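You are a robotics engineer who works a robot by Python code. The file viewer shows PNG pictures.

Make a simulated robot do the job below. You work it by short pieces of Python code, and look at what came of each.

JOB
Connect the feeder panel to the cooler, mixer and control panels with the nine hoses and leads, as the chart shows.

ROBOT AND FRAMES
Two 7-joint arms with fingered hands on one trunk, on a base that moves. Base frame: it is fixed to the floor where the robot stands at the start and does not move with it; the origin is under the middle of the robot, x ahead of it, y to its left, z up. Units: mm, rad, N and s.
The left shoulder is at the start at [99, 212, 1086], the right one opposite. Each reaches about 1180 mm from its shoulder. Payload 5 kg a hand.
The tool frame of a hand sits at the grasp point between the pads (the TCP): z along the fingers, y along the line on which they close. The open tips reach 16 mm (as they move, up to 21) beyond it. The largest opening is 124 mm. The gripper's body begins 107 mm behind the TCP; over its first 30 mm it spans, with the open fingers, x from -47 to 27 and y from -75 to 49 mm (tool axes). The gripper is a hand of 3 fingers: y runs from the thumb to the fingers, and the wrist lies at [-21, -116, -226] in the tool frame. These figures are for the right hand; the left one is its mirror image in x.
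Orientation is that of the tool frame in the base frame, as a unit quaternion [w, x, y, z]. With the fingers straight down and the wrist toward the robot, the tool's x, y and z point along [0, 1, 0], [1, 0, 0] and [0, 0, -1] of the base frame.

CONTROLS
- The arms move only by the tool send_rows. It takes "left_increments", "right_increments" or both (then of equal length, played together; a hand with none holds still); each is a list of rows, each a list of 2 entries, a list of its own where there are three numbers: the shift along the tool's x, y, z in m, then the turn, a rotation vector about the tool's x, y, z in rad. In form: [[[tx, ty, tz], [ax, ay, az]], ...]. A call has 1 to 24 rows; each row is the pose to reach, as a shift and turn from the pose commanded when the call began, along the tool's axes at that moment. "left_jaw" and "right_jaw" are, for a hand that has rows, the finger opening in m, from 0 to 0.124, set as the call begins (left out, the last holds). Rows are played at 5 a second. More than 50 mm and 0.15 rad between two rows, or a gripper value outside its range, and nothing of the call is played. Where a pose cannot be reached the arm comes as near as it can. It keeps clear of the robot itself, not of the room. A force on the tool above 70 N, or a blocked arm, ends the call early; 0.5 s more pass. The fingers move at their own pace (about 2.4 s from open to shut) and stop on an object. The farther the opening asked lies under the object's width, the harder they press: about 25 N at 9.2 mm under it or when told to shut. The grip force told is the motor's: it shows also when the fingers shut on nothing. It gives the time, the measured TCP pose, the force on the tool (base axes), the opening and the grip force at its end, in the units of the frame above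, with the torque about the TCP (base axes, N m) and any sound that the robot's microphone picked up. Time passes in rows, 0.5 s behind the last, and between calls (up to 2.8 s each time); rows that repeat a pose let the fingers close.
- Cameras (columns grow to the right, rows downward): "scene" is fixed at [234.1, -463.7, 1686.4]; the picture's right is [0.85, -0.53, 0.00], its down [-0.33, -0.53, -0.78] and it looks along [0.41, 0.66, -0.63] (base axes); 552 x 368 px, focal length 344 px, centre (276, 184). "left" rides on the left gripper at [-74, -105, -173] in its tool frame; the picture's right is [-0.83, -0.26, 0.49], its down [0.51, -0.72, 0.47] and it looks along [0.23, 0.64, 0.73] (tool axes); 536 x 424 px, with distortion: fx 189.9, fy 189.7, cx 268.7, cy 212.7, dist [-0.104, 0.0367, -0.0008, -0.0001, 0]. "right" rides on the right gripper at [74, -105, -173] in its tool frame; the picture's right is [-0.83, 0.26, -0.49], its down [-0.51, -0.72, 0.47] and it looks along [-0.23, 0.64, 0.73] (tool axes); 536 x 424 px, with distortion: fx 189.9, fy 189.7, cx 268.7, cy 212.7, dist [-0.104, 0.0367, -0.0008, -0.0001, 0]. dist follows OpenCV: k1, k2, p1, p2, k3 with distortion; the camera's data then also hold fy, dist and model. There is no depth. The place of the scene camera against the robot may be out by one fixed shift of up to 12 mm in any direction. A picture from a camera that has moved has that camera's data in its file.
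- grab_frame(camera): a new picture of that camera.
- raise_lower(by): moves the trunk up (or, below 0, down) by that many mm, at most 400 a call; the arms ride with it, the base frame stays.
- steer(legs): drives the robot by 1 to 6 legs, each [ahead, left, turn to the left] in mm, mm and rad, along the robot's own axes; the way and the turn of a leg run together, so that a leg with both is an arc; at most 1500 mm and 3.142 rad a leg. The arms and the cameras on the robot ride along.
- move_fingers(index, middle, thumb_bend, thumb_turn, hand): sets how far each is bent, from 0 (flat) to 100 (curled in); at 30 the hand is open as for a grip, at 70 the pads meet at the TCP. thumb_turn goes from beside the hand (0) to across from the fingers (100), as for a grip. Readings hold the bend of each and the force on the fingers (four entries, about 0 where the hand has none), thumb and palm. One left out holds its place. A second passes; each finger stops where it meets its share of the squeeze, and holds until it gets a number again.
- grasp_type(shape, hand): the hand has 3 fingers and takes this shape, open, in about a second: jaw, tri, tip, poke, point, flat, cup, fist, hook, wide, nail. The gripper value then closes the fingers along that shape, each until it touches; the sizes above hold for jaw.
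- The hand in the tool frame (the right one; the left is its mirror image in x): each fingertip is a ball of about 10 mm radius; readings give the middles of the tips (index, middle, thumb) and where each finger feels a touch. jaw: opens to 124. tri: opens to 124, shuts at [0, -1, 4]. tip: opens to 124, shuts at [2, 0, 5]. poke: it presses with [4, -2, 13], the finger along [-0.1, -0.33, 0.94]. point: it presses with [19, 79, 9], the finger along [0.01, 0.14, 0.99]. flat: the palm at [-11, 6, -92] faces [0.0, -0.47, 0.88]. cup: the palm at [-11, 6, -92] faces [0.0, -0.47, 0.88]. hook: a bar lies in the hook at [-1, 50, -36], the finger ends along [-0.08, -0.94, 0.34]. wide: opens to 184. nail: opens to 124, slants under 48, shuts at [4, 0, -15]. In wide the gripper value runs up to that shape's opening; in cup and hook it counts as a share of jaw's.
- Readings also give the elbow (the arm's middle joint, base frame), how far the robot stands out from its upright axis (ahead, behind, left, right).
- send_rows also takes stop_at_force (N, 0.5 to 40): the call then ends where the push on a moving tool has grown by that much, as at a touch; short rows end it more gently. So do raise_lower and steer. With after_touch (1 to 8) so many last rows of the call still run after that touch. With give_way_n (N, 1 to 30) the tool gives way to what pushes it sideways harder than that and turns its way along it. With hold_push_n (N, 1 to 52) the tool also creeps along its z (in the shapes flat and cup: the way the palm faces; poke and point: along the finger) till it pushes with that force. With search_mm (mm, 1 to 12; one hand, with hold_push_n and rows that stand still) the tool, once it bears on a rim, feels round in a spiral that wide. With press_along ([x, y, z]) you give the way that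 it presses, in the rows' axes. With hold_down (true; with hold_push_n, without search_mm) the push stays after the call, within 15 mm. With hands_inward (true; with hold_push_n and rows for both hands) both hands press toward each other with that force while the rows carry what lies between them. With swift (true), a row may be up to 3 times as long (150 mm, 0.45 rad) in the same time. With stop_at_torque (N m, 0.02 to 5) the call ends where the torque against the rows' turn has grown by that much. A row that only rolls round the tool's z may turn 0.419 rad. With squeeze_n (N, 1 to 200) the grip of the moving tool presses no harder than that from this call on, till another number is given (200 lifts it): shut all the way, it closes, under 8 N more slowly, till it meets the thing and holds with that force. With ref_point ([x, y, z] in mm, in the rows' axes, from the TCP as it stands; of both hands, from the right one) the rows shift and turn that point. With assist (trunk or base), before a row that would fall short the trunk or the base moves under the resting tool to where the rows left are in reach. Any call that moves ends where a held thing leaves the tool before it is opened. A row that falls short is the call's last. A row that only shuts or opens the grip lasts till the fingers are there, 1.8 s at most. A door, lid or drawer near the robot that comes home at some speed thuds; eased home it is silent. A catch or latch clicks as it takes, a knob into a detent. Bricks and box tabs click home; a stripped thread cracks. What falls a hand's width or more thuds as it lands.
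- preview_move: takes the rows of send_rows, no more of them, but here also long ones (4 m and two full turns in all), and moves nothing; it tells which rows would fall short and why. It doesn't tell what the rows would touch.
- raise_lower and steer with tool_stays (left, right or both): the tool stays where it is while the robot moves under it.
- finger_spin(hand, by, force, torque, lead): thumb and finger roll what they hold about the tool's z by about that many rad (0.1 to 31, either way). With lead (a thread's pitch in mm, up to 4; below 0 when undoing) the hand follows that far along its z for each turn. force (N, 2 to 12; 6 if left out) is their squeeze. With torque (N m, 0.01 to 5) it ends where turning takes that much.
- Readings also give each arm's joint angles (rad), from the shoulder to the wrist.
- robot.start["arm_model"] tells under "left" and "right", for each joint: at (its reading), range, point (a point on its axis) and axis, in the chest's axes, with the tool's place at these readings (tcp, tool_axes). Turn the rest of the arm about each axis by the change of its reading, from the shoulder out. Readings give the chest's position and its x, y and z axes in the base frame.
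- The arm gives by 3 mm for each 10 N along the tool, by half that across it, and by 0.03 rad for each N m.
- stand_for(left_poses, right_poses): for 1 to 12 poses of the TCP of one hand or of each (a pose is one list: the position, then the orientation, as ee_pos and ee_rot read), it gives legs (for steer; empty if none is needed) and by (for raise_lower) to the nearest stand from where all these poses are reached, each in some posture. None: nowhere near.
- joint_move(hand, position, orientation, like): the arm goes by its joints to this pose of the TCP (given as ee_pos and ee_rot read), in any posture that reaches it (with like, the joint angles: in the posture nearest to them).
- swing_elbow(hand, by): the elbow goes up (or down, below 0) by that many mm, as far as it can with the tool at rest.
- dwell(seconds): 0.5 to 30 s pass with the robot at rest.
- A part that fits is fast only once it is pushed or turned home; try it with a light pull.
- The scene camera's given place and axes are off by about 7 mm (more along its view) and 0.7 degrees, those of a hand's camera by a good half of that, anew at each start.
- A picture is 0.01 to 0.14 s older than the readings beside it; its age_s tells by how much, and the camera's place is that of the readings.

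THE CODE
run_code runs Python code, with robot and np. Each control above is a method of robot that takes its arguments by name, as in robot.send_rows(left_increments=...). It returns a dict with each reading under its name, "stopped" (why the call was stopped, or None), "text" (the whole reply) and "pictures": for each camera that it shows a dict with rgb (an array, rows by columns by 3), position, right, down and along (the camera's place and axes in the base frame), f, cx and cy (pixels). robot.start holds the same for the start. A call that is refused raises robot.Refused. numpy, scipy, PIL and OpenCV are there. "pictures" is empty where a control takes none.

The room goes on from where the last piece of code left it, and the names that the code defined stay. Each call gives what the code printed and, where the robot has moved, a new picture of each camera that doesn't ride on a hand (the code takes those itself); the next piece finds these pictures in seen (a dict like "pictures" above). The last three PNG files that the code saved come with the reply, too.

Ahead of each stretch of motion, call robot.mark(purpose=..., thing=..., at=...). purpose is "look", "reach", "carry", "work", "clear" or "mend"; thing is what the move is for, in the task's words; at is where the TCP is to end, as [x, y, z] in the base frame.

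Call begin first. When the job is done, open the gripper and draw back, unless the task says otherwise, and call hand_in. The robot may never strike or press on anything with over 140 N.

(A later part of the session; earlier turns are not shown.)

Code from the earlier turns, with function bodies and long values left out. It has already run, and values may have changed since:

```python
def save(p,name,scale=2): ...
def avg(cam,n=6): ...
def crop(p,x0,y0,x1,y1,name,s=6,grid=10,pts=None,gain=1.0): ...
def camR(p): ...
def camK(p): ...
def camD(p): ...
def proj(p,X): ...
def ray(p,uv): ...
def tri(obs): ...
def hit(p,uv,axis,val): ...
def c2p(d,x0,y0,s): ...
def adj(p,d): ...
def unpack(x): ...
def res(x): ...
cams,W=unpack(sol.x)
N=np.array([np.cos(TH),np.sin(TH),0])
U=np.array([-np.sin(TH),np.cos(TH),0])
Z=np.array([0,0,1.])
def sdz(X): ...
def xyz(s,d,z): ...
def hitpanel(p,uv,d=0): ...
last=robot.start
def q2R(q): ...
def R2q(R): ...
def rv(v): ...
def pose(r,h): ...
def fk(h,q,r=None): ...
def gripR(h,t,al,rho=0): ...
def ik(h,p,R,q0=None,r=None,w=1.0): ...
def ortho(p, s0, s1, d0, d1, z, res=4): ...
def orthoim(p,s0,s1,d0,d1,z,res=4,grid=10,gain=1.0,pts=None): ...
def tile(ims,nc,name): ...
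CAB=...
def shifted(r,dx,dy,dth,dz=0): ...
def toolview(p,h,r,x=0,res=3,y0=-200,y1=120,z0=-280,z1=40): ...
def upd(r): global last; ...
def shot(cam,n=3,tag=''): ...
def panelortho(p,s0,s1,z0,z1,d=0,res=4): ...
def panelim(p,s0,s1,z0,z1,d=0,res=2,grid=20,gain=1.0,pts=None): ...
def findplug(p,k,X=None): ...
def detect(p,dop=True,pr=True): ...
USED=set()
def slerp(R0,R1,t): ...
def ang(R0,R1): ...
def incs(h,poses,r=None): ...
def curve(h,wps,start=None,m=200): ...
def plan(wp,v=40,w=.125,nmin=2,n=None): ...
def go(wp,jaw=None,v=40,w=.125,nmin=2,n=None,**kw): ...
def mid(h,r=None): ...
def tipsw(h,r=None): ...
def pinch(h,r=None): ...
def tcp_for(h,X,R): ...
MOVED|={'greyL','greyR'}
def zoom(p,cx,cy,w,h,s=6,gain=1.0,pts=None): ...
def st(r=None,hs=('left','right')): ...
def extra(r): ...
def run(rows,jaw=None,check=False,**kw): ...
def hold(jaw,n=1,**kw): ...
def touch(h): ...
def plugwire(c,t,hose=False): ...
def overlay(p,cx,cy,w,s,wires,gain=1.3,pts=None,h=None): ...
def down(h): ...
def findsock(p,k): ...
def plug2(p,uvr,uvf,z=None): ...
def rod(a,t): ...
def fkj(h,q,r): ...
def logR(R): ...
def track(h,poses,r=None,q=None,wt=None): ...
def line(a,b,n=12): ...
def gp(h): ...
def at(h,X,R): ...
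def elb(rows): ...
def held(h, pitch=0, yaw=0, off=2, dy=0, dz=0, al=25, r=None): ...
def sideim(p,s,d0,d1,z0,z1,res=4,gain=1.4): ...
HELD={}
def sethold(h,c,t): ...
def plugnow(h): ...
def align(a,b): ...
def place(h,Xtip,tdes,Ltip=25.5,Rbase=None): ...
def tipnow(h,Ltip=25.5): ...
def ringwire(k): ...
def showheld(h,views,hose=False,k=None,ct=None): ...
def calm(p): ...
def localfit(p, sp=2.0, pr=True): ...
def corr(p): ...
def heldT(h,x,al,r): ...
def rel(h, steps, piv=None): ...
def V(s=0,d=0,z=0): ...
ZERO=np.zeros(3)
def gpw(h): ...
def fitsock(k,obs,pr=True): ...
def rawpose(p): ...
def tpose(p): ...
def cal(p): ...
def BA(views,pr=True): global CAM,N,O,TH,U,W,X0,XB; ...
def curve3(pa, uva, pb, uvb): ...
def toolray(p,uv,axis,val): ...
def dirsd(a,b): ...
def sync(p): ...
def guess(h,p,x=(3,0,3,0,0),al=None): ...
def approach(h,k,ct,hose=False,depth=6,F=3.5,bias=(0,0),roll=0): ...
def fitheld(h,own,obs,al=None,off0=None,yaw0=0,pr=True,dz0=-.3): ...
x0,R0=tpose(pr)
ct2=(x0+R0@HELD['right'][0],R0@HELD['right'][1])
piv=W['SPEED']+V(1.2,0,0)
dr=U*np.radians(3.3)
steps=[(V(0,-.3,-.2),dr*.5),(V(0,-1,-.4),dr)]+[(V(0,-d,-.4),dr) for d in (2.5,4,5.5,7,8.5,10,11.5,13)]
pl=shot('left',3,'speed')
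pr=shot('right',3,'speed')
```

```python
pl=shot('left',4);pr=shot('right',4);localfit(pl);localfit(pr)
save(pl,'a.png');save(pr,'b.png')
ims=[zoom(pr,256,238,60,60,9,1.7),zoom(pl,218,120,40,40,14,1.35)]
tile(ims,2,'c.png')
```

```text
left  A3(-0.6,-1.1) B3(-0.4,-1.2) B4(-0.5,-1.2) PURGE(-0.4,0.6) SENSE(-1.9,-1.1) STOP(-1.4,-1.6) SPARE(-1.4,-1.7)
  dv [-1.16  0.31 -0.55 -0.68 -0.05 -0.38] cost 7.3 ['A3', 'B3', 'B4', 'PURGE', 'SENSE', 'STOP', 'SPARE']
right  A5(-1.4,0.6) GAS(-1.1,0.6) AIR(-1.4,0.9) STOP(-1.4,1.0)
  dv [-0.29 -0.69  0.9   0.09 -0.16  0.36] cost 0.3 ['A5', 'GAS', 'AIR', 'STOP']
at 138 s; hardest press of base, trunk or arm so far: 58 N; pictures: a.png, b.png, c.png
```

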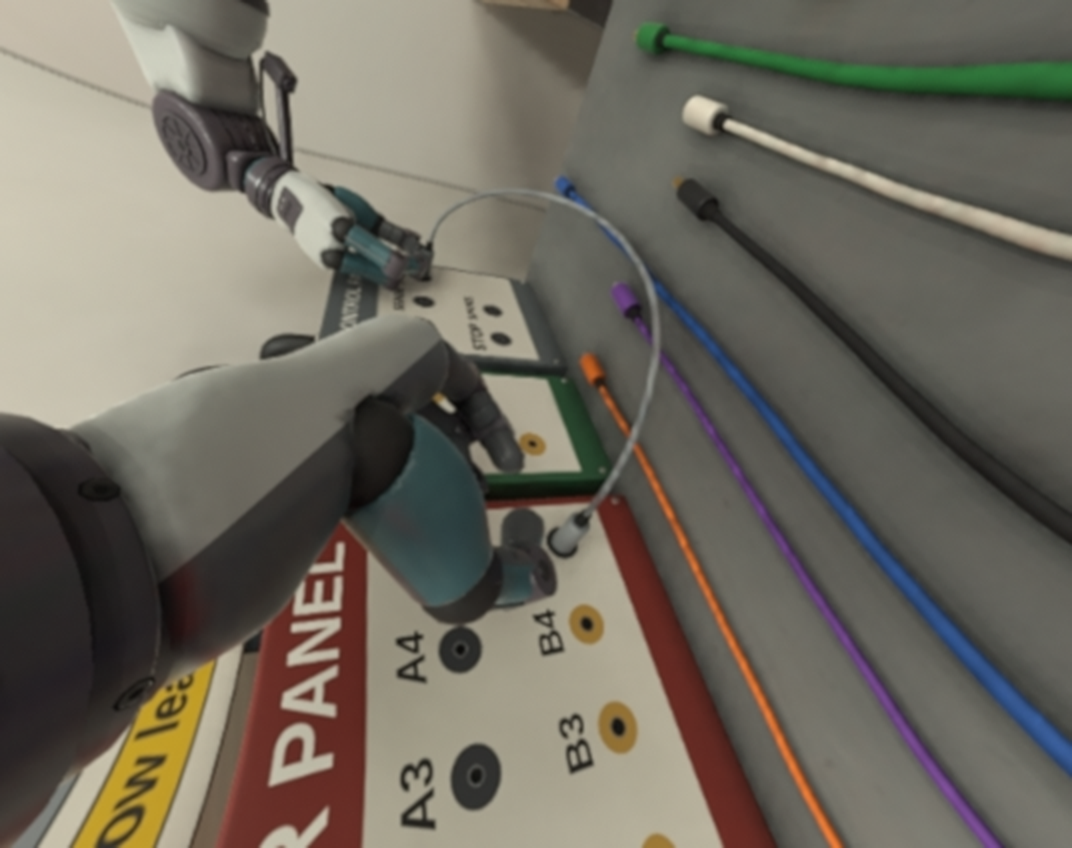

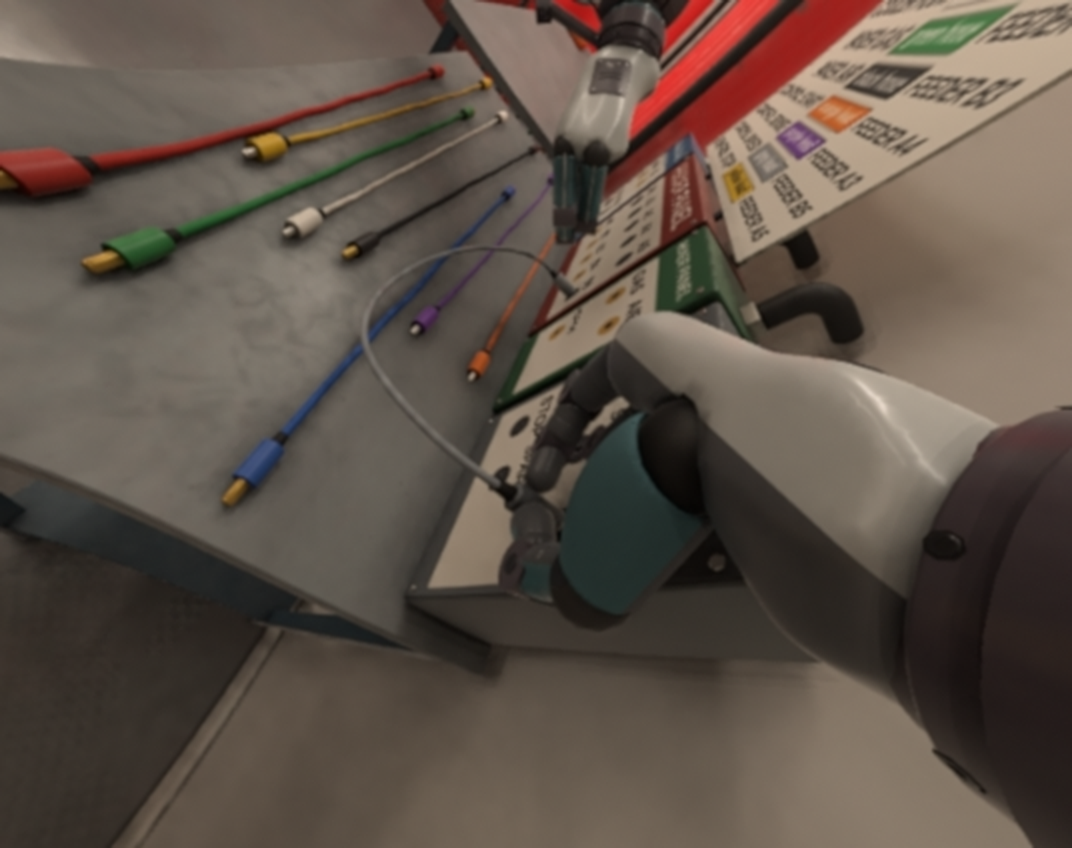

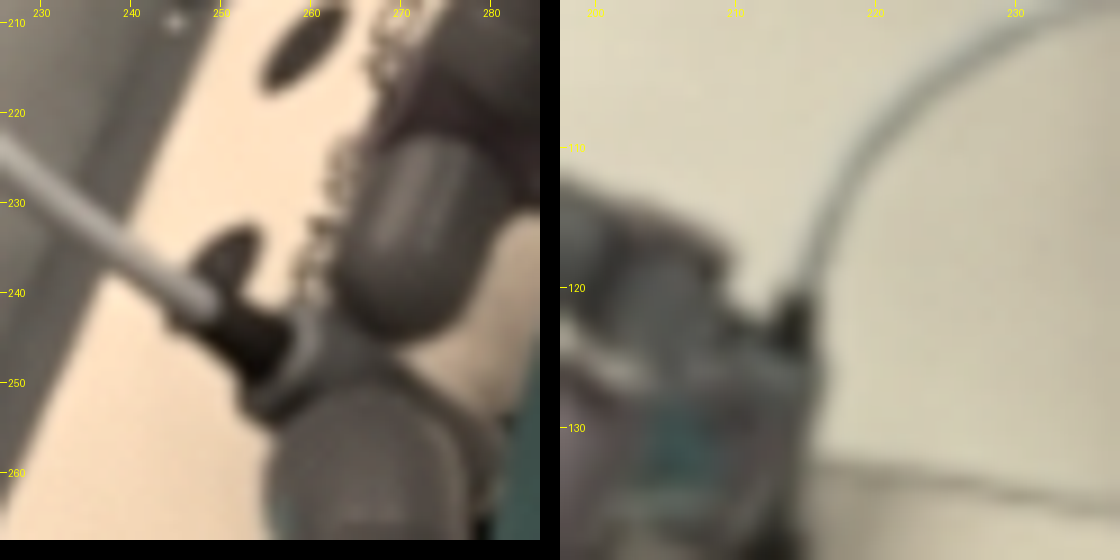

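```python
ct=fitsock('SPEED',[(pr,[(-20,(252.5,245)),(-25,(248.5,241.3)),(-15,(256.5,248))]),(pl,[(-20,(213.8,122.8))])])
tile(showheld('right',[pr,pl],k='SPEED',ct=ct),2,'a.png')
x,R=tpose(pr);print('tips by picture',sdz(x+np.array(last['right_fingertips'])@R.T),'tips by reading',sdz(tipsw('right')))
print('axes in sdz',[np.round([v@U,-v@N,v@Z],3) for v in R.T]);touch('right')
print('plug centre',sdz(ct[0]),'rear',sdz(ct[0]-15*ct[1]))
print(last['text'])
```

```text
gap,yaw,pitch [3.63 0.77 6.25] bias [-0.11  0.25 -0.11 -0.04] cost 5.9 sd [0.71 1.27 1.64]
tips by picture [[-125.12   26.41 1007.83]
 [-137.04   23.   1067.68]
 [-152.82   23.88 1009.05]] tips by reading [[-125.63   27.97 1007.53]
 [-153.33   25.38 1008.71]]
axes in sdz [array([ 0.  ,  0.96, -0.28]), array([ 1., -0.,  0.]), array([ 0.  , -0.28, -0.96])]
['right_touch: [[3.8, 3.2, -6.8], [-26.0, 30.1, -33.8], [0.9, -10.3, -5.4]]']
plug centre [-138.48   18.52 1000.31] rear [-138.68   33.43  998.68]
t: 138.2
left_ee_pos: [736.7, 200.3, 967.3]
left_ee_rot: [-0.018, 0.932, 0.071, 0.355]
left_wrist_force: [0.2, 0.4, -0.8]
left_wrist_torque: [0.0, 0.01, -0.03]
left_finger_gap: 26.0
left_grasp_force: 0.1
left_shape: nail
left_bend: [72.0, 93.0, 50.0, 100.0]
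left_finger forces: [0.1, 0.1, 0.0, 0.0, 0.0, 0.0]
left_fingertips: [[-5.5, 23.7, -15.2], [13.2, -4.2, -57.6], [-2.8, -22.2, -17.2]]
left_joint angles: [1.689, 0.55, -1.213, 1.567, 1.119, -0.791, -0.791]
left_elbow: [268.1, 603.0, 1091.5]
right_ee_pos: [810.4, -136.3, 995.8]
right_ee_rot: [0.142, -0.051, 0.988, 0.009]
right_wrist_force: [-8.4, -3.7, 1.3]
right_wrist_torque: [0.03, -0.07, -0.11]
right_finger_gap: 5.1
right_grasp_force: 20.4
right_shape: nail
right_bend: [75.0, 100.0, 50.0, 100.0]
right_finger forces: [17.4, 0.8, 0.0, 0.1, 20.5, 0.1]
right_fingertips: [[8.2, 9.8, -14.6], [-11.9, -2.0, -71.1], [5.4, -17.9, -15.1]]
right_touch: [[3.8, 3.2, -6.8], [-26.0, 30.1, -33.8], [0.9, -10.3, -5.4]]
right_joint angles: [2.112, 0.723, -1.745, 0.878, 2.344, -1.19, -1.672]
right_elbow: [347.2, -329.5, 1248.3]
right joints allow a turn about the tool's z of: [1.047, -0.698]
trunk travel left (down, up): [-426.0, 137.0]
robot x, y, heading: [-162.5, 115.3, 0.104]
stands out: [960.0, 262.0, 525.0, 611.0]
chest position: [-105.9, 123.7, 1242.6]
chest axes: [[0.8805, 0.0926, -0.465], [-0.1045, 0.9945, 0.0002], [0.4624, 0.0484, 0.8853]]
hardest press of base, trunk or arm so far: 58 N
at 138 s; hardest press of base, trunk or arm so far: 58 N; pictures: a.png
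```

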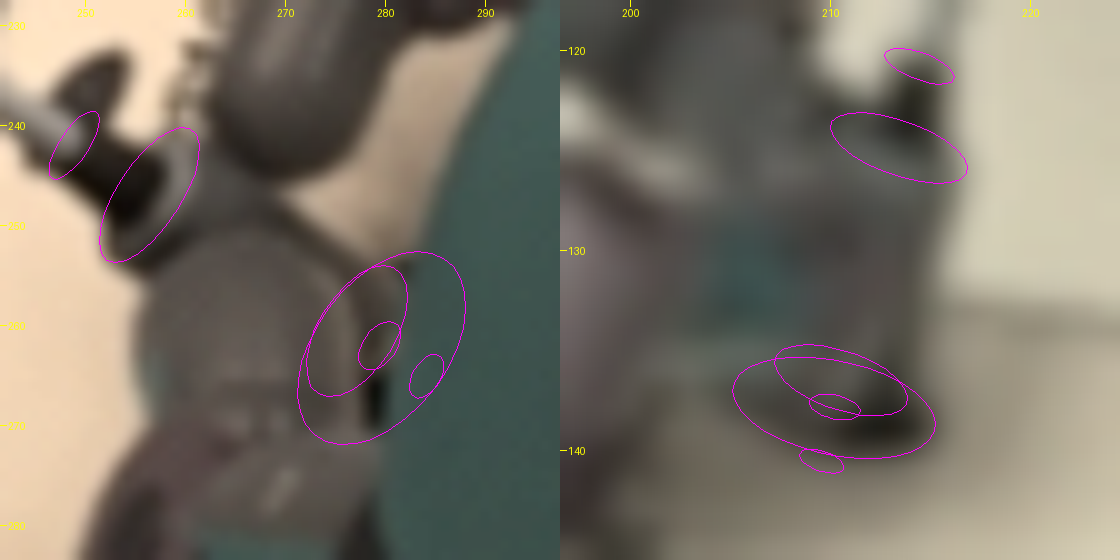

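```python
robot.mark(purpose='work',thing='grey lead plug into CONTROL SPEED',at=[812,-137.5,997.5])
piv=W['SPEED'].copy()
steps=[(V(-1.3,-1.0,0.9)*f,U*np.radians(3)*f) for f in (0.35,0.7,1,1,1)]
r=run({'right':rel('right',steps,piv)});st(hs=['right']);touch('right');print(r['right_wrist_torque'])
pl=shot('left',4);pr=shot('right',4);localfit(pl);localfit(pr)
tile([zoom(pr,256,238,60,60,9,1.7),zoom(pl,218,120,40,40,14,1.35)],2,'c.png')
```

```text
t 139.7 stopped: None
right pinch [-139.5   25.1 1009.5] F(s,d,z) [-2.7 11.2 -1.4] gap 3.8 grip 20.0 tips [9.2, 10.2, -14.8] [5.4, -17.9, -15.1] ff [14.8, 9.4, 0.0, 0.0, 19.2, 0.1] elbow [-266.  488. 1247.] q [2.108, 0.684, -1.742, 0.806, 2.349, -1.258, -1.676]
['right_touch: [[10.8, 3.5, -7.0], [-24.9, 30.0, -35.2], [1.1, -11.1, -5.3]]']
[-0.03, -0.37, 0.13]
left  A3(-0.5,-1.1) B3(-0.3,-1.2) B4(-0.4,-1.2) PURGE(-0.3,0.6) SENSE(-2.0,-1.2) STOP(-1.3,-1.6) SPARE(-1.3,-1.7)
  dv [-1.23  0.25 -0.5  -0.66 -0.03 -0.46] cost 7.6 ['A3', 'B3', 'B4', 'PURGE', 'SENSE', 'STOP', 'SPARE']
right  A5(1.0,-0.0) GAS(0.5,-0.6) AIR(-0.2,-0.5) STOP(-0.6,-0.5)
  dv [ 0.83 -1.11  1.   -0.78 -0.35  0.12] cost 1.1 ['A5', 'GAS', 'AIR', 'STOP']
at 140 s; hardest press of base, trunk or arm so far: 58 N; pictures: scene, c.png
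```

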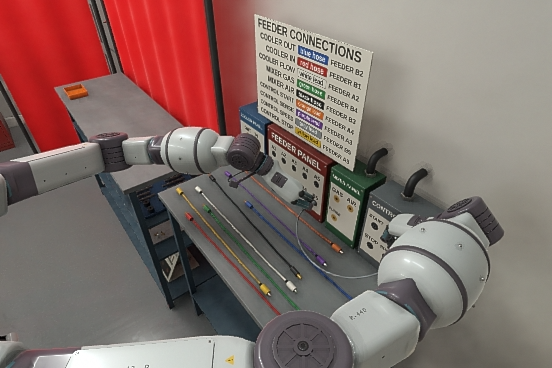

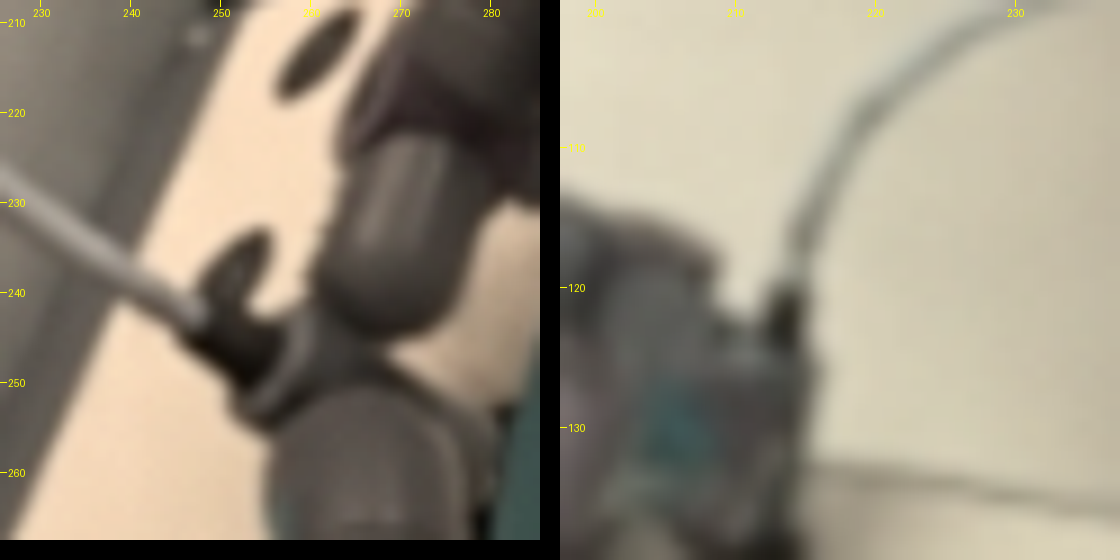

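```python
ct=fitsock('SPEED',[(pr,[(-20,(251.3,246.3)),(-25,(247.6,242.8)),(-15,(255.3,249.3))]),(pl,[(-20,(213.3,122.0))])])
tile(showheld('right',[pr,pl],k='SPEED',ct=ct),2,'a.png')
x,R=tpose(pr);print('tips by picture',sdz(x+np.array(last['right_fingertips'])@R.T),'tips by reading',sdz(tipsw('right')))
print('axes in sdz',[np.round([v@U,-v@N,v@Z],3) for v in R.T]);touch('right')
print('plug centre',sdz(ct[0]),'rear',sdz(ct[0]-15*ct[1]))
p_,R_=pose(last,'right');print('touch world',sdz(p_+np.array(last['right_touch'])@R_.T))
# B5 seated plug for comparison
ims=[overlay(pl,284,266,50,11,plugwire(W['B5']-15*N,N)+ringwire('B5'),1.3),zoom(pl,284,266,50,50,11,1.3)]
tile(ims,2,'b.png')
tile([zoom(pr,285,105,50,50,11,1.8),zoom(pl,262,245,70,70,8,1.5)],2,'c.png')
```

```text
gap,yaw,pitch [3.65 5.25 3.61] bias [-0.07  0.39  0.06 -0.19] cost 7.6 sd [0.74 1.21 1.66]
tips by picture [[-125.32   26.2  1008.62]
 [-137.89   18.27 1068.78]
 [-153.39   22.33 1009.81]] tips by reading [[-125.48   27.07 1008.98]
 [-153.54   23.19 1010.11]]
axes in sdz [array([-0.01,  0.97, -0.24]), array([1.  , 0.01, 0.  ]), array([ 0.  , -0.24, -0.97])]
['right_touch: [[10.8, 3.5, -7.0], [-24.9, 30.0, -35.2], [1.1, -11.1, -5.3]]']
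plug centre [-139.93   18.54 1001.17] rear [-141.3    33.44 1000.23]
touch world [[-132.15   26.68 1001.  ]
 [-105.49   -0.94 1037.04]
 [-146.66   16.72 1001.65]]
at 140 s; hardest press of base, trunk or arm so far: 58 N; pictures: a.png, b.png, c.png
```

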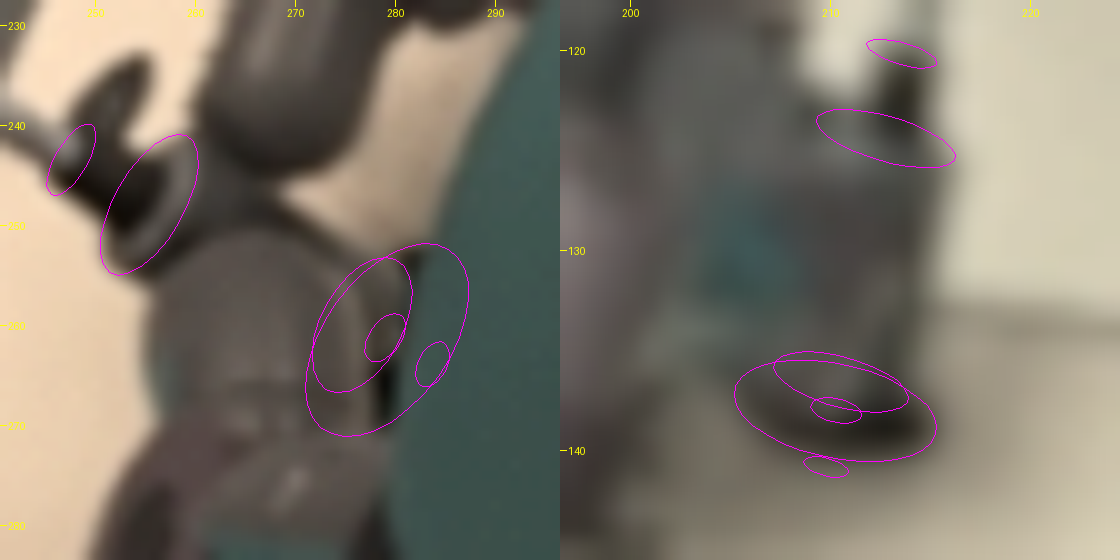

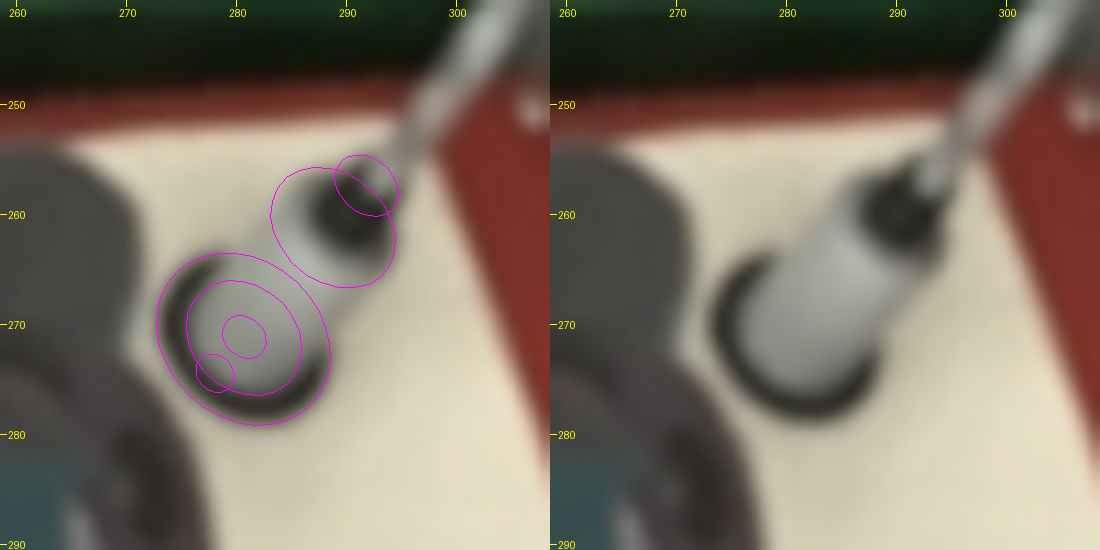

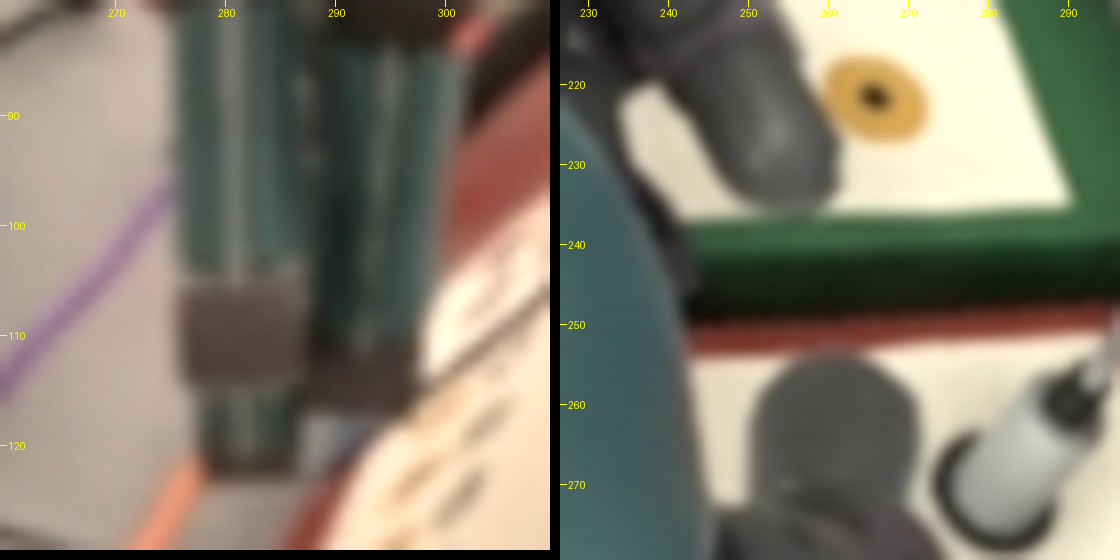

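```python
h='right'
pn=pinch(h);print(sdz(pn))
tg=xyz(-137.9,28.0,1004.6);dl=tg-pn;dr=-U*np.radians(19)
steps=[(V(1.6*a,(sdz(tg)[1]-sdz(pn)[1])*b,0)+Z*dl[2]*c,dr*b) for a,b,c in ((.5,.12,0),(1,.4,.2),(1,.75,.65),(1,1,1))]
rows={h:rel(h,steps,pn)};elb(rows)
robot.mark(purpose='mend',thing='grey lead plug: deeper grip in SPEED',at=list(rows[h][-1][0].round(1)))
r=run(rows,jaw={h:20});st(hs=[h])
r=hold({h:0},n=3,squeeze_n=16);st(hs=[h]);touch(h)
pl=shot('left',4);pr=shot('right',4);localfit(pl);localfit(pr)
tile([zoom(pr,256,238,60,60,9,1.7),zoom(pl,218,120,40,40,14,1.35)],2,'c.png')
```

```text
[-139.51   25.13 1009.54]
right 4 rows; elbow min z [-340.  549. 1237.] end [-340.  549. 1237.] margin 0.52
t 142.5 stopped: None
right pinch [-134.8   22.9 1005. ] F(s,d,z) [ 0.  -0.9  0.1] gap 22.2 grip 0.1 tips [5.6, 20.0, -14.2] [3.2, -22.0, -16.2] ff [0.0, 0.0, 0.0, 0.0, 0.1, 0.1] elbow [-340.  549. 1236.] q [2.072, 0.876, -1.691, 1.157, 2.264, -0.878, -1.747]
t 144.4 stopped: None
right pinch [-138.4   23.7 1007. ] F(s,d,z) [-1.8 -0.1  0.7] gap 6.6 grip 12.2 tips [5.6, 10.5, -14.9] [2.5, -17.7, -16.1] ff [8.9, 0.0, 0.0, 0.1, 10.3, 0.0] elbow [-340.  549. 1236.] q [2.072, 0.876, -1.691, 1.157, 2.264, -0.88, -1.747]
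['right_touch: [[2.4, 4.2, -8.6], -, [-0.6, -11.4, -8.3]]']
left  A3(0.5,-0.1) B3(0.7,-0.2) B4(0.6,-0.1) PURGE(1.0,2.1) STOP(0.6,-0.2) SPARE(1.0,-0.3)
  dv [-0.17 -0.41  0.22  0.41 -0.08  0.11] cost 8.3 ['A3', 'B3', 'B4', 'PURGE', 'STOP', 'SPARE']
right  A3(1.7,0.1) A4(1.2,0.1) A5(0.6,-0.0) GAS(0.4,0.1) AIR(-0.2,0.1) PURGE(0.2,0.6) STOP(-0.6,0.4)
  dv [ 0.05 -0.78  0.21 -0.96 -0.5   0.61] cost 1.2 ['A3', 'A4', 'A5', 'GAS', 'AIR', 'PURGE', 'STOP']
at 144 s; hardest press of base, trunk or arm so far: 58 N; pictures: scene, c.png
```

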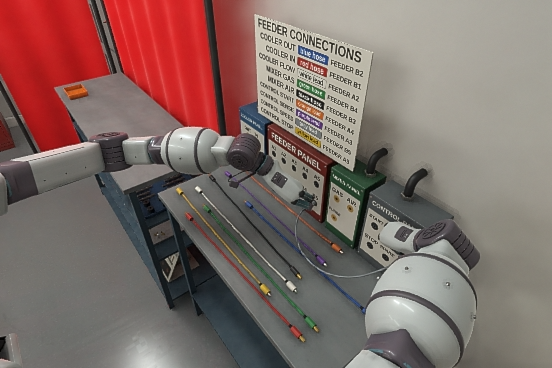

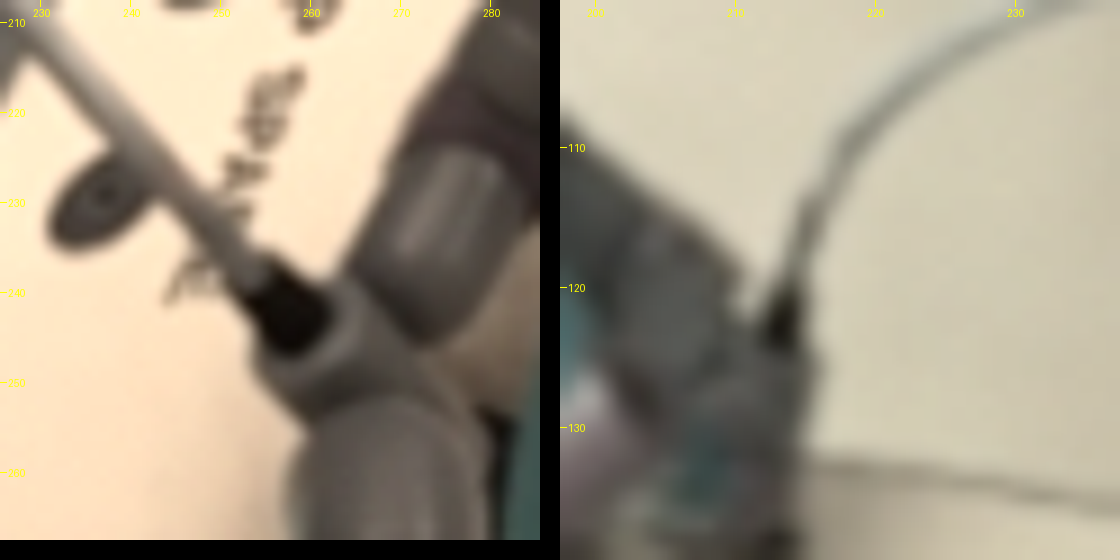

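```python
ct=fitsock('SPEED',[(pr,[(-20,(257.3,241.8)),(-25,(253.8,237.8)),(-15,(260,245))]),(pl,[(-20,(213.3,122.0))])])
tile(showheld('right',[pr,pl],k='SPEED',ct=ct),2,'a.png')
x,R=tpose(pr);print('tips by picture',sdz(x+np.array(last['right_fingertips'])@R.T),'tips by reading',sdz(tipsw('right')))
print('axes in sdz',[np.round([v@U,-v@N,v@Z],3) for v in R.T]);touch('right')
print('plug centre',sdz(ct[0]),'rear',sdz(ct[0]-15*ct[1]))
p_,R_=pose(last,'right');print('touch world',sdz(p_+np.array([t for t in last['right_touch'] if t is not None and len(t)==3])@R_.T))
print(last['right_wrist_torque'])
```

```text
gap,yaw,pitch [ 3.81 -0.3   4.46] bias [ 0.13  0.17  0.08 -0.27] cost 4.5 sd [0.9  1.24 1.31]
tips by picture [[-123.56   22.95 1005.52]
 [-138.94   37.17 1060.02]
 [-151.76   21.03 1008.19]] tips by reading [[-124.27   24.73 1005.64]
 [-152.47   22.76 1008.34]]
axes in sdz [array([ 0.  ,  0.84, -0.54]), array([ 1., -0.,  0.]), array([-0.  , -0.54, -0.84])]
['right_touch: [[2.4, 4.2, -8.6], -, [-0.6, -11.4, -8.3]]']
plug centre [-138.13   18.75 1000.88] rear [-138.05   33.71  999.71]
touch world [[-130.58   18.64 1002.06]
 [-146.17   15.95 1003.43]]
[0.0, 0.02, -0.02]
at 144 s; hardest press of base, trunk or arm so far: 58 N; pictures: a.png
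```

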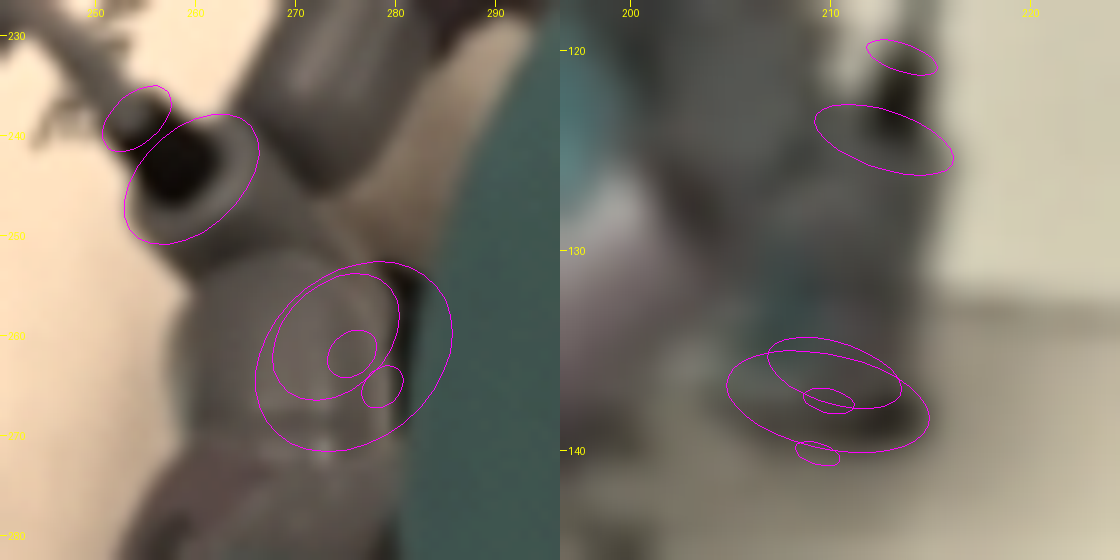

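```python
h='right'
robot.mark(purpose='work',thing='grey lead plug into CONTROL SPEED',at=list((pose(last,h)[0]+4*N).round(1)))
steps=[(V(-0.7,0,0.5)*f,U*np.radians(2.5)*f) for f in (.6,1,1,1,1,1,1)]
R=pose(last,h)[1]
r=run({h:rel(h,steps,W['SPEED'])},jaw={h:0},squeeze_n=22,hold_push_n=14,press_along=[float(v) for v in R.T@N]);st(hs=[h]);touch(h);print(r['right_wrist_torque'])
pl=shot('left',4);pr=shot('right',4);localfit(pl);localfit(pr)
tile([zoom(pr,256,238,60,60,9,1.7),zoom(pl,218,120,40,40,14,1.35)],2,'c.png')
```

```text
t 146.3 stopped: None
right pinch [-139.8   18.3 1008.3] F(s,d,z) [-2.1  9.9  2.4] gap 5.0 grip 21.5 tips [6.6, 10.2, -14.4] [5.9, -18.7, -16.7] ff [20.6, 0.7, 0.0, 0.0, 22.6, 0.0] elbow [-324.  534. 1239.] q [2.077, 0.838, -1.688, 1.091, 2.271, -0.941, -1.74]
['right_touch: [[2.2, 3.7, -6.1], [-26.2, 30.0, -32.1], [2.0, -12.7, -5.4]]']
[0.0, -0.02, -0.03]
left  A3(1.0,0.2) B3(1.2,0.1) B4(1.1,0.1) PURGE(1.3,1.8) STOP(0.6,-0.4) SPARE(0.7,-0.6)
  dv [-0.1  -0.81  0.96  0.2  -0.39 -0.57] cost 7.2 ['A3', 'B3', 'B4', 'PURGE', 'STOP', 'SPARE']
right  A4(1.5,-1.1) A5(0.8,-1.0) GAS(-0.1,-1.4) AIR(-0.8,-1.1) PURGE(-0.4,-0.6) STOP(-1.5,-0.6)
  dv [ 1.41 -1.84  0.29 -1.26 -0.41  0.87] cost 2.4 ['A4', 'A5', 'GAS', 'AIR', 'PURGE', 'STOP']
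at 146 s; hardest press of base, trunk or arm so far: 58 N; pictures: scene, c.png
```

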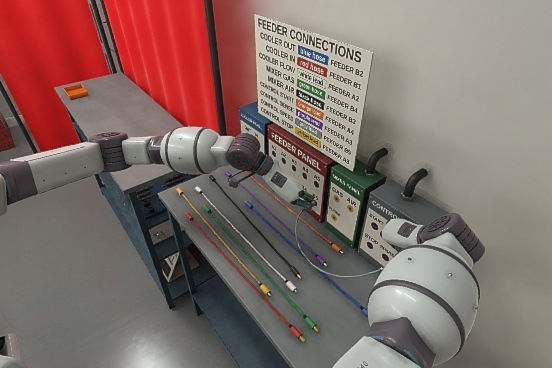

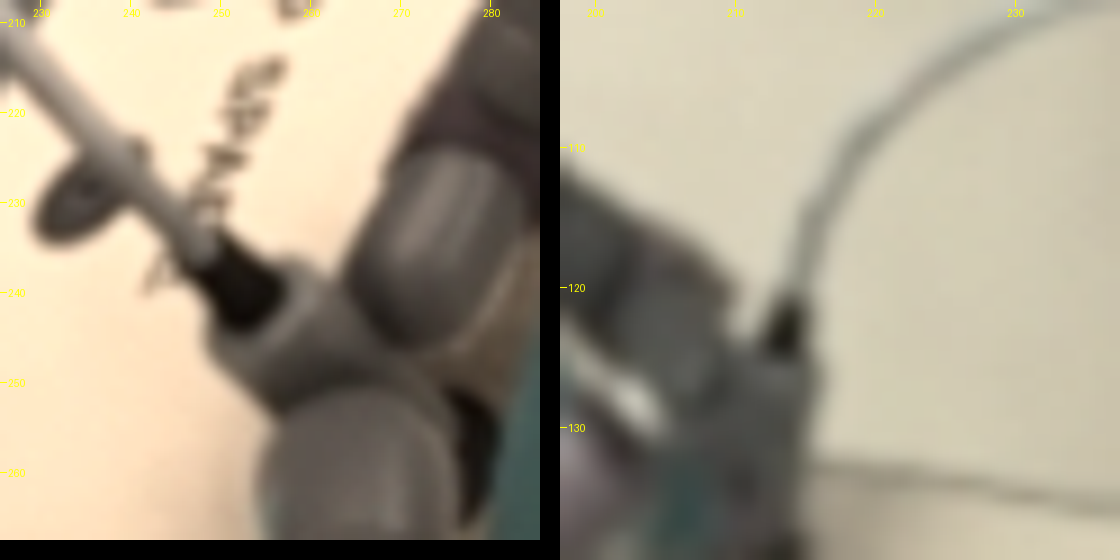

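```python
h='right'
pn=pinch(h)
dr=-Z*np.radians(4)-U*np.radians(2)
steps=[(V(-0.5*c,b,-4.5*c),dr*c) for b,c in ((2,0),(4,.1),(11,.4),(21,.8),(27,1),(27.5,1))]
rows={h:rel(h,steps,pn)};elb(rows)
robot.mark(purpose='work',thing='grey lead plug: press home in SPEED',at=list(rows[h][-1][0].round(1)))
r=run(rows,jaw={h:20});st(hs=[h])
pl=shot('left',4);pr=shot('right',4);localfit(pl);localfit(pr)
tile([zoom(pr,268,245,60,60,9,1.7),zoom(pl,218,120,40,40,14,1.35)],2,'c.png')
x,R=tpose(pr);print('tips by picture',sdz(x+np.array(last['right_fingertips'])@R.T),'tips by reading',sdz(tipsw('right')))
```

```text
right 6 rows; elbow min z [-327.  536. 1238.] end [-356.  568. 1242.] margin 0.59
t 147.8 stopped: None
right pinch [-136.    39.9 1003.2] F(s,d,z) [ 1.2  0.2 -0.8] gap 21.8 grip 0.1 tips [5.2, 20.0, -14.4] [3.1, -22.1, -15.7] ff [0.1, 0.0, 0.0, 0.0, 0.0, 0.0] elbow [-354.  565. 1239.] q [2.082, 0.927, -1.707, 1.26, 2.194, -0.81, -1.625]
left  A3(0.0,-0.3) B3(0.2,-0.4) B4(0.0,-0.3) PURGE(0.4,1.9) STOP(-0.1,-0.3) SPARE(0.3,-0.4)
  dv [-0.26 -0.04 -0.15  0.13  0.05  0.28] cost 8.1 ['A3', 'B3', 'B4', 'PURGE', 'STOP', 'SPARE']
right  A2(2.7,-0.4) A3(1.8,-0.8) A4(1.2,-0.8) A5(0.8,-0.6) GAS(0.2,-1.0) AIR(-1.0,-0.2) PURGE(0.2,-0.7) STOP(-1.3,-1.3)
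  dv [ 1.24 -1.89  2.12 -1.02  0.06 -0.03] cost 3.6 ['A2', 'A3', 'A4', 'A5', 'GAS', 'AIR', 'PURGE', 'STOP']
tips by picture [[-113.83   38.15 1001.57]
 [-136.4    48.22 1048.36]
 [-155.92   39.82 1003.72]] tips by reading [[-114.92   39.14 1002.19]
 [-157.01   40.73 1004.26]]
at 148 s; hardest press of base, trunk or arm so far: 58 N; pictures: scene, c.png
```

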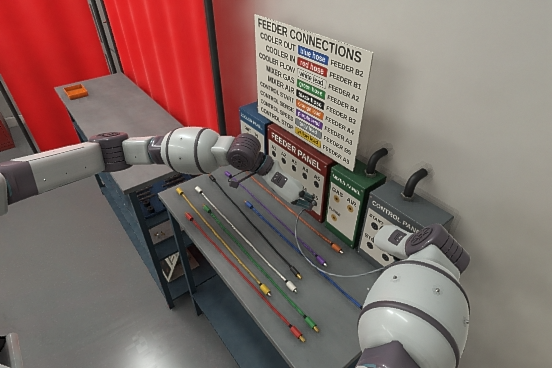

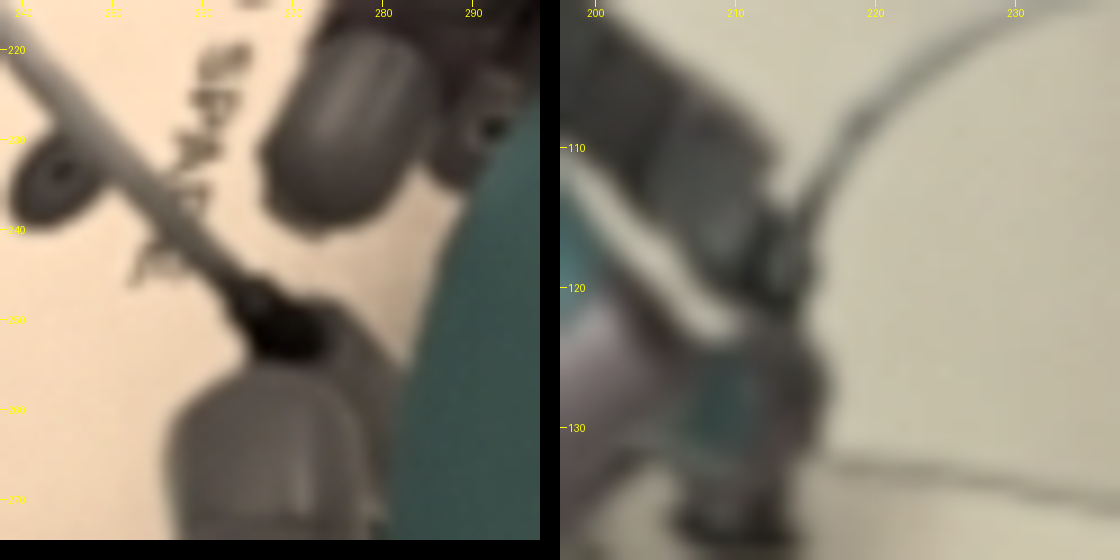

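```python
h='right'
ct=fitsock('SPEED',[(pr,[(-20,(269,251)),(-25,(265.5,247.5))])])
print('collar',sdz(ct[0]-20*ct[1]))
pn=pinch(h)
steps=[(V(-1.5,4.5,1.0),Z*np.radians(1))]*4
robot.mark(purpose='work',thing='grey lead plug: press home in SPEED',at=list((pose(last,h)[0]+steps[0][0]).round(1)))
r=run({h:rel(h,steps,pn)},jaw={h:0},squeeze_n=12);st(hs=[h]);touch(h)
pl=shot('left',4);pr=shot('right',4);localfit(pl,pr=False);localfit(pr,pr=False)
tile([zoom(pr,268,245,60,60,9,1.7),zoom(pl,218,120,40,40,14,1.35)],2,'c.png')
p_,R_=pose(last,'right');print('touch world',sdz(p_+np.array([t for t in last['right_touch'] if t is not None and len(t)==3]).reshape(-1,3)@R_.T))
```

```text
gap,yaw,pitch [ -4.03 -12.85  17.05] bias [0.02 0.  ] cost 1.7 sd [ 4.26 10.32 11.84]
collar [-131.63   28.92  993.47]
t 149.1 stopped: None
right pinch [-138.8   45.1 1003.7] F(s,d,z) [ 0.8 -0.4  0.5] gap 0.1 grip 2.6 tips [7.2, 7.5, -13.3] [4.3, -12.9, -15.3] ff [0.1, 0.1, 0.0, 0.0, 0.1, 0.0] elbow [-360.  567. 1239.] q [2.08, 0.937, -1.7, 1.271, 2.196, -0.82, -1.635]
[]
Traceback (most recent call last):
  File "code87", line 10, in <module>
    p_,R_=pose(last,'right');print('touch world',sdz(p_+np.array([t for t in last['right_touch'] if t is not None and len(t)==3]).reshape(-1,3)@R_.T))
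                                                                             ~~~~^^^^^^^^^^^^^^^
KeyError: 'right_touch'
at 149 s; hardest press of base, trunk or arm so far: 58 N; pictures: scene, c.png
```

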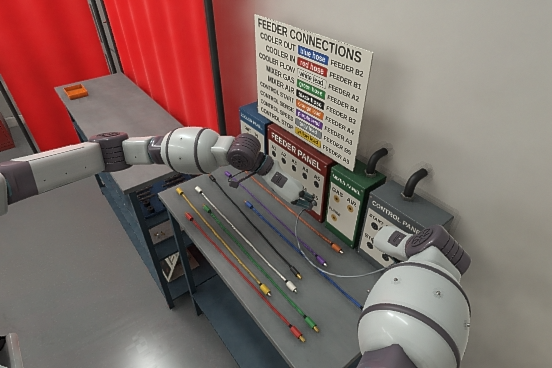

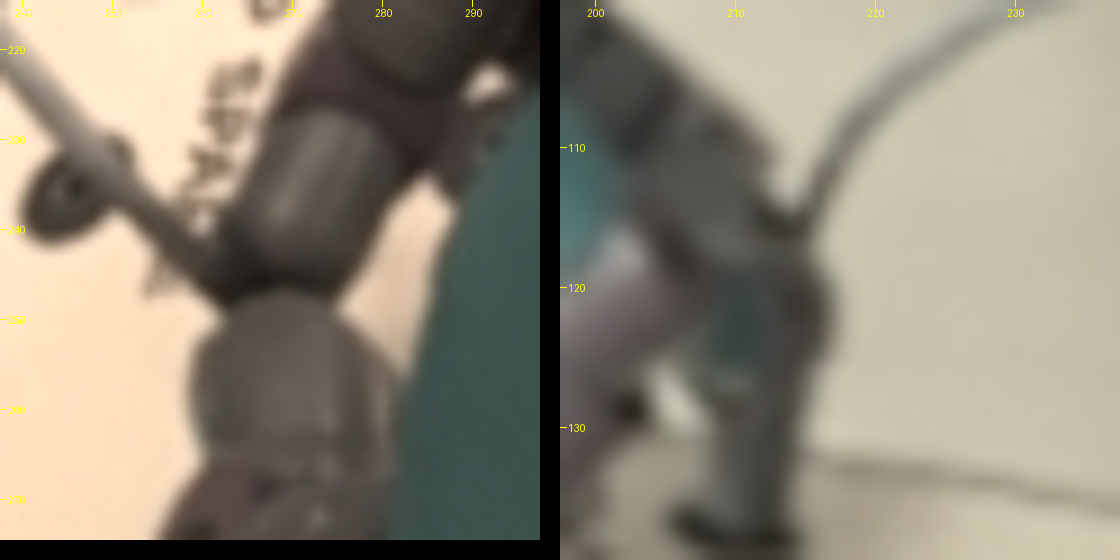

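```python
h='right'
steps=[(V(0,-1.5*i,min(i,5)*0.25),ZERO) for i in range(1,10)]
robot.mark(purpose='work',thing='grey lead plug: press home in SPEED',at=list((pose(last,h)[0]+N*8).round(1)))
r=run({h:rel(h,steps)},stop_at_force=18,squeeze_n=20);st(hs=[h]);touch(h);print(r['right_wrist_torque'])
pl=shot('left',4);pr=shot('right',4);localfit(pl,pr=False);localfit(pr,pr=False)
tile([zoom(pr,268,245,60,60,9,1.7),overlay(pl,214,124,40,14,plugwire(W['SPEED']-15*N,N),1.35)],2,'c.png')
def tw(h):
    p_,R_=pose(last,h);return sdz(p_+np.array([t for t in last.get(h+'_touch',[]) if t is not None and len(t)==3]).reshape(-1,3)@R_.T)
print(tw(h))
```

```text
>> heard: snap | stopped in row 9 (right hand): the force on the tool changed by as much as was asked; the commanded pose now lies on the row's line, as far along as the tool got
t 151.8 stopped: stopped in row 9 (right hand): the force on the tool changed by as much as was asked; the commanded pose now lies on the row's line, as far along as the tool got
right pinch [-138.8   40.2 1004.4] F(s,d,z) [-0.6  6.6  0.1] gap 0.1 grip 20.0 tips [6.7, 5.9, -13.8] [4.1, -11.2, -16.4] ff [0.1, 0.0, 0.0, 0.0, 4.2, 0.0] elbow [-353.  563. 1235.] q [2.07, 0.923, -1.684, 1.244, 2.194, -0.833, -1.641]
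['right_touch: [-, -, [-2.2, -9.0, -5.4]]']
[-0.02, -0.04, -0.03]
[[-145.75   28.93 1000.25]]
at 152 s; hardest press of base, trunk or arm so far: 58 N; pictures: scene, c.png
```

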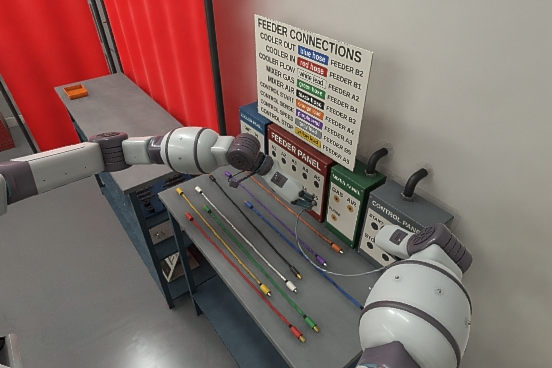

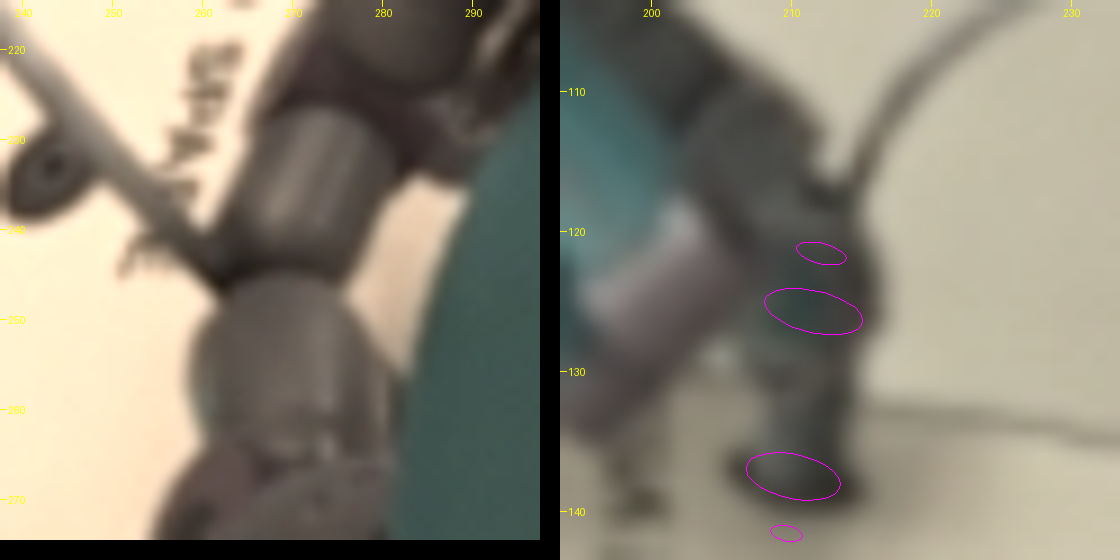

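```python
USED.add('SPEED')
ps=shot('scene',4)
save(pl,'a.png');save(pr,'b.png')
crop(ps,150,130,450,368,'c.png',s=4,grid=20)
print(MOVED,CAB)
```

```text
{'greyR', 'greyL'} {'blue': ('OUT', 'B2'), 'red': ('IN', 'B1'), 'white': ('FLOW', 'A2'), 'green': ('B4', 'GAS'), 'black': ('B3', 'AIR'), 'orange': ('A4', 'START'), 'purple': ('A3', 'SENSE'), 'grey': ('B5', 'SPEED'), 'yellow': ('A5', 'STOP')}
at 152 s; hardest press of base, trunk or arm so far: 58 N; pictures: a.png, b.png, c.png
```

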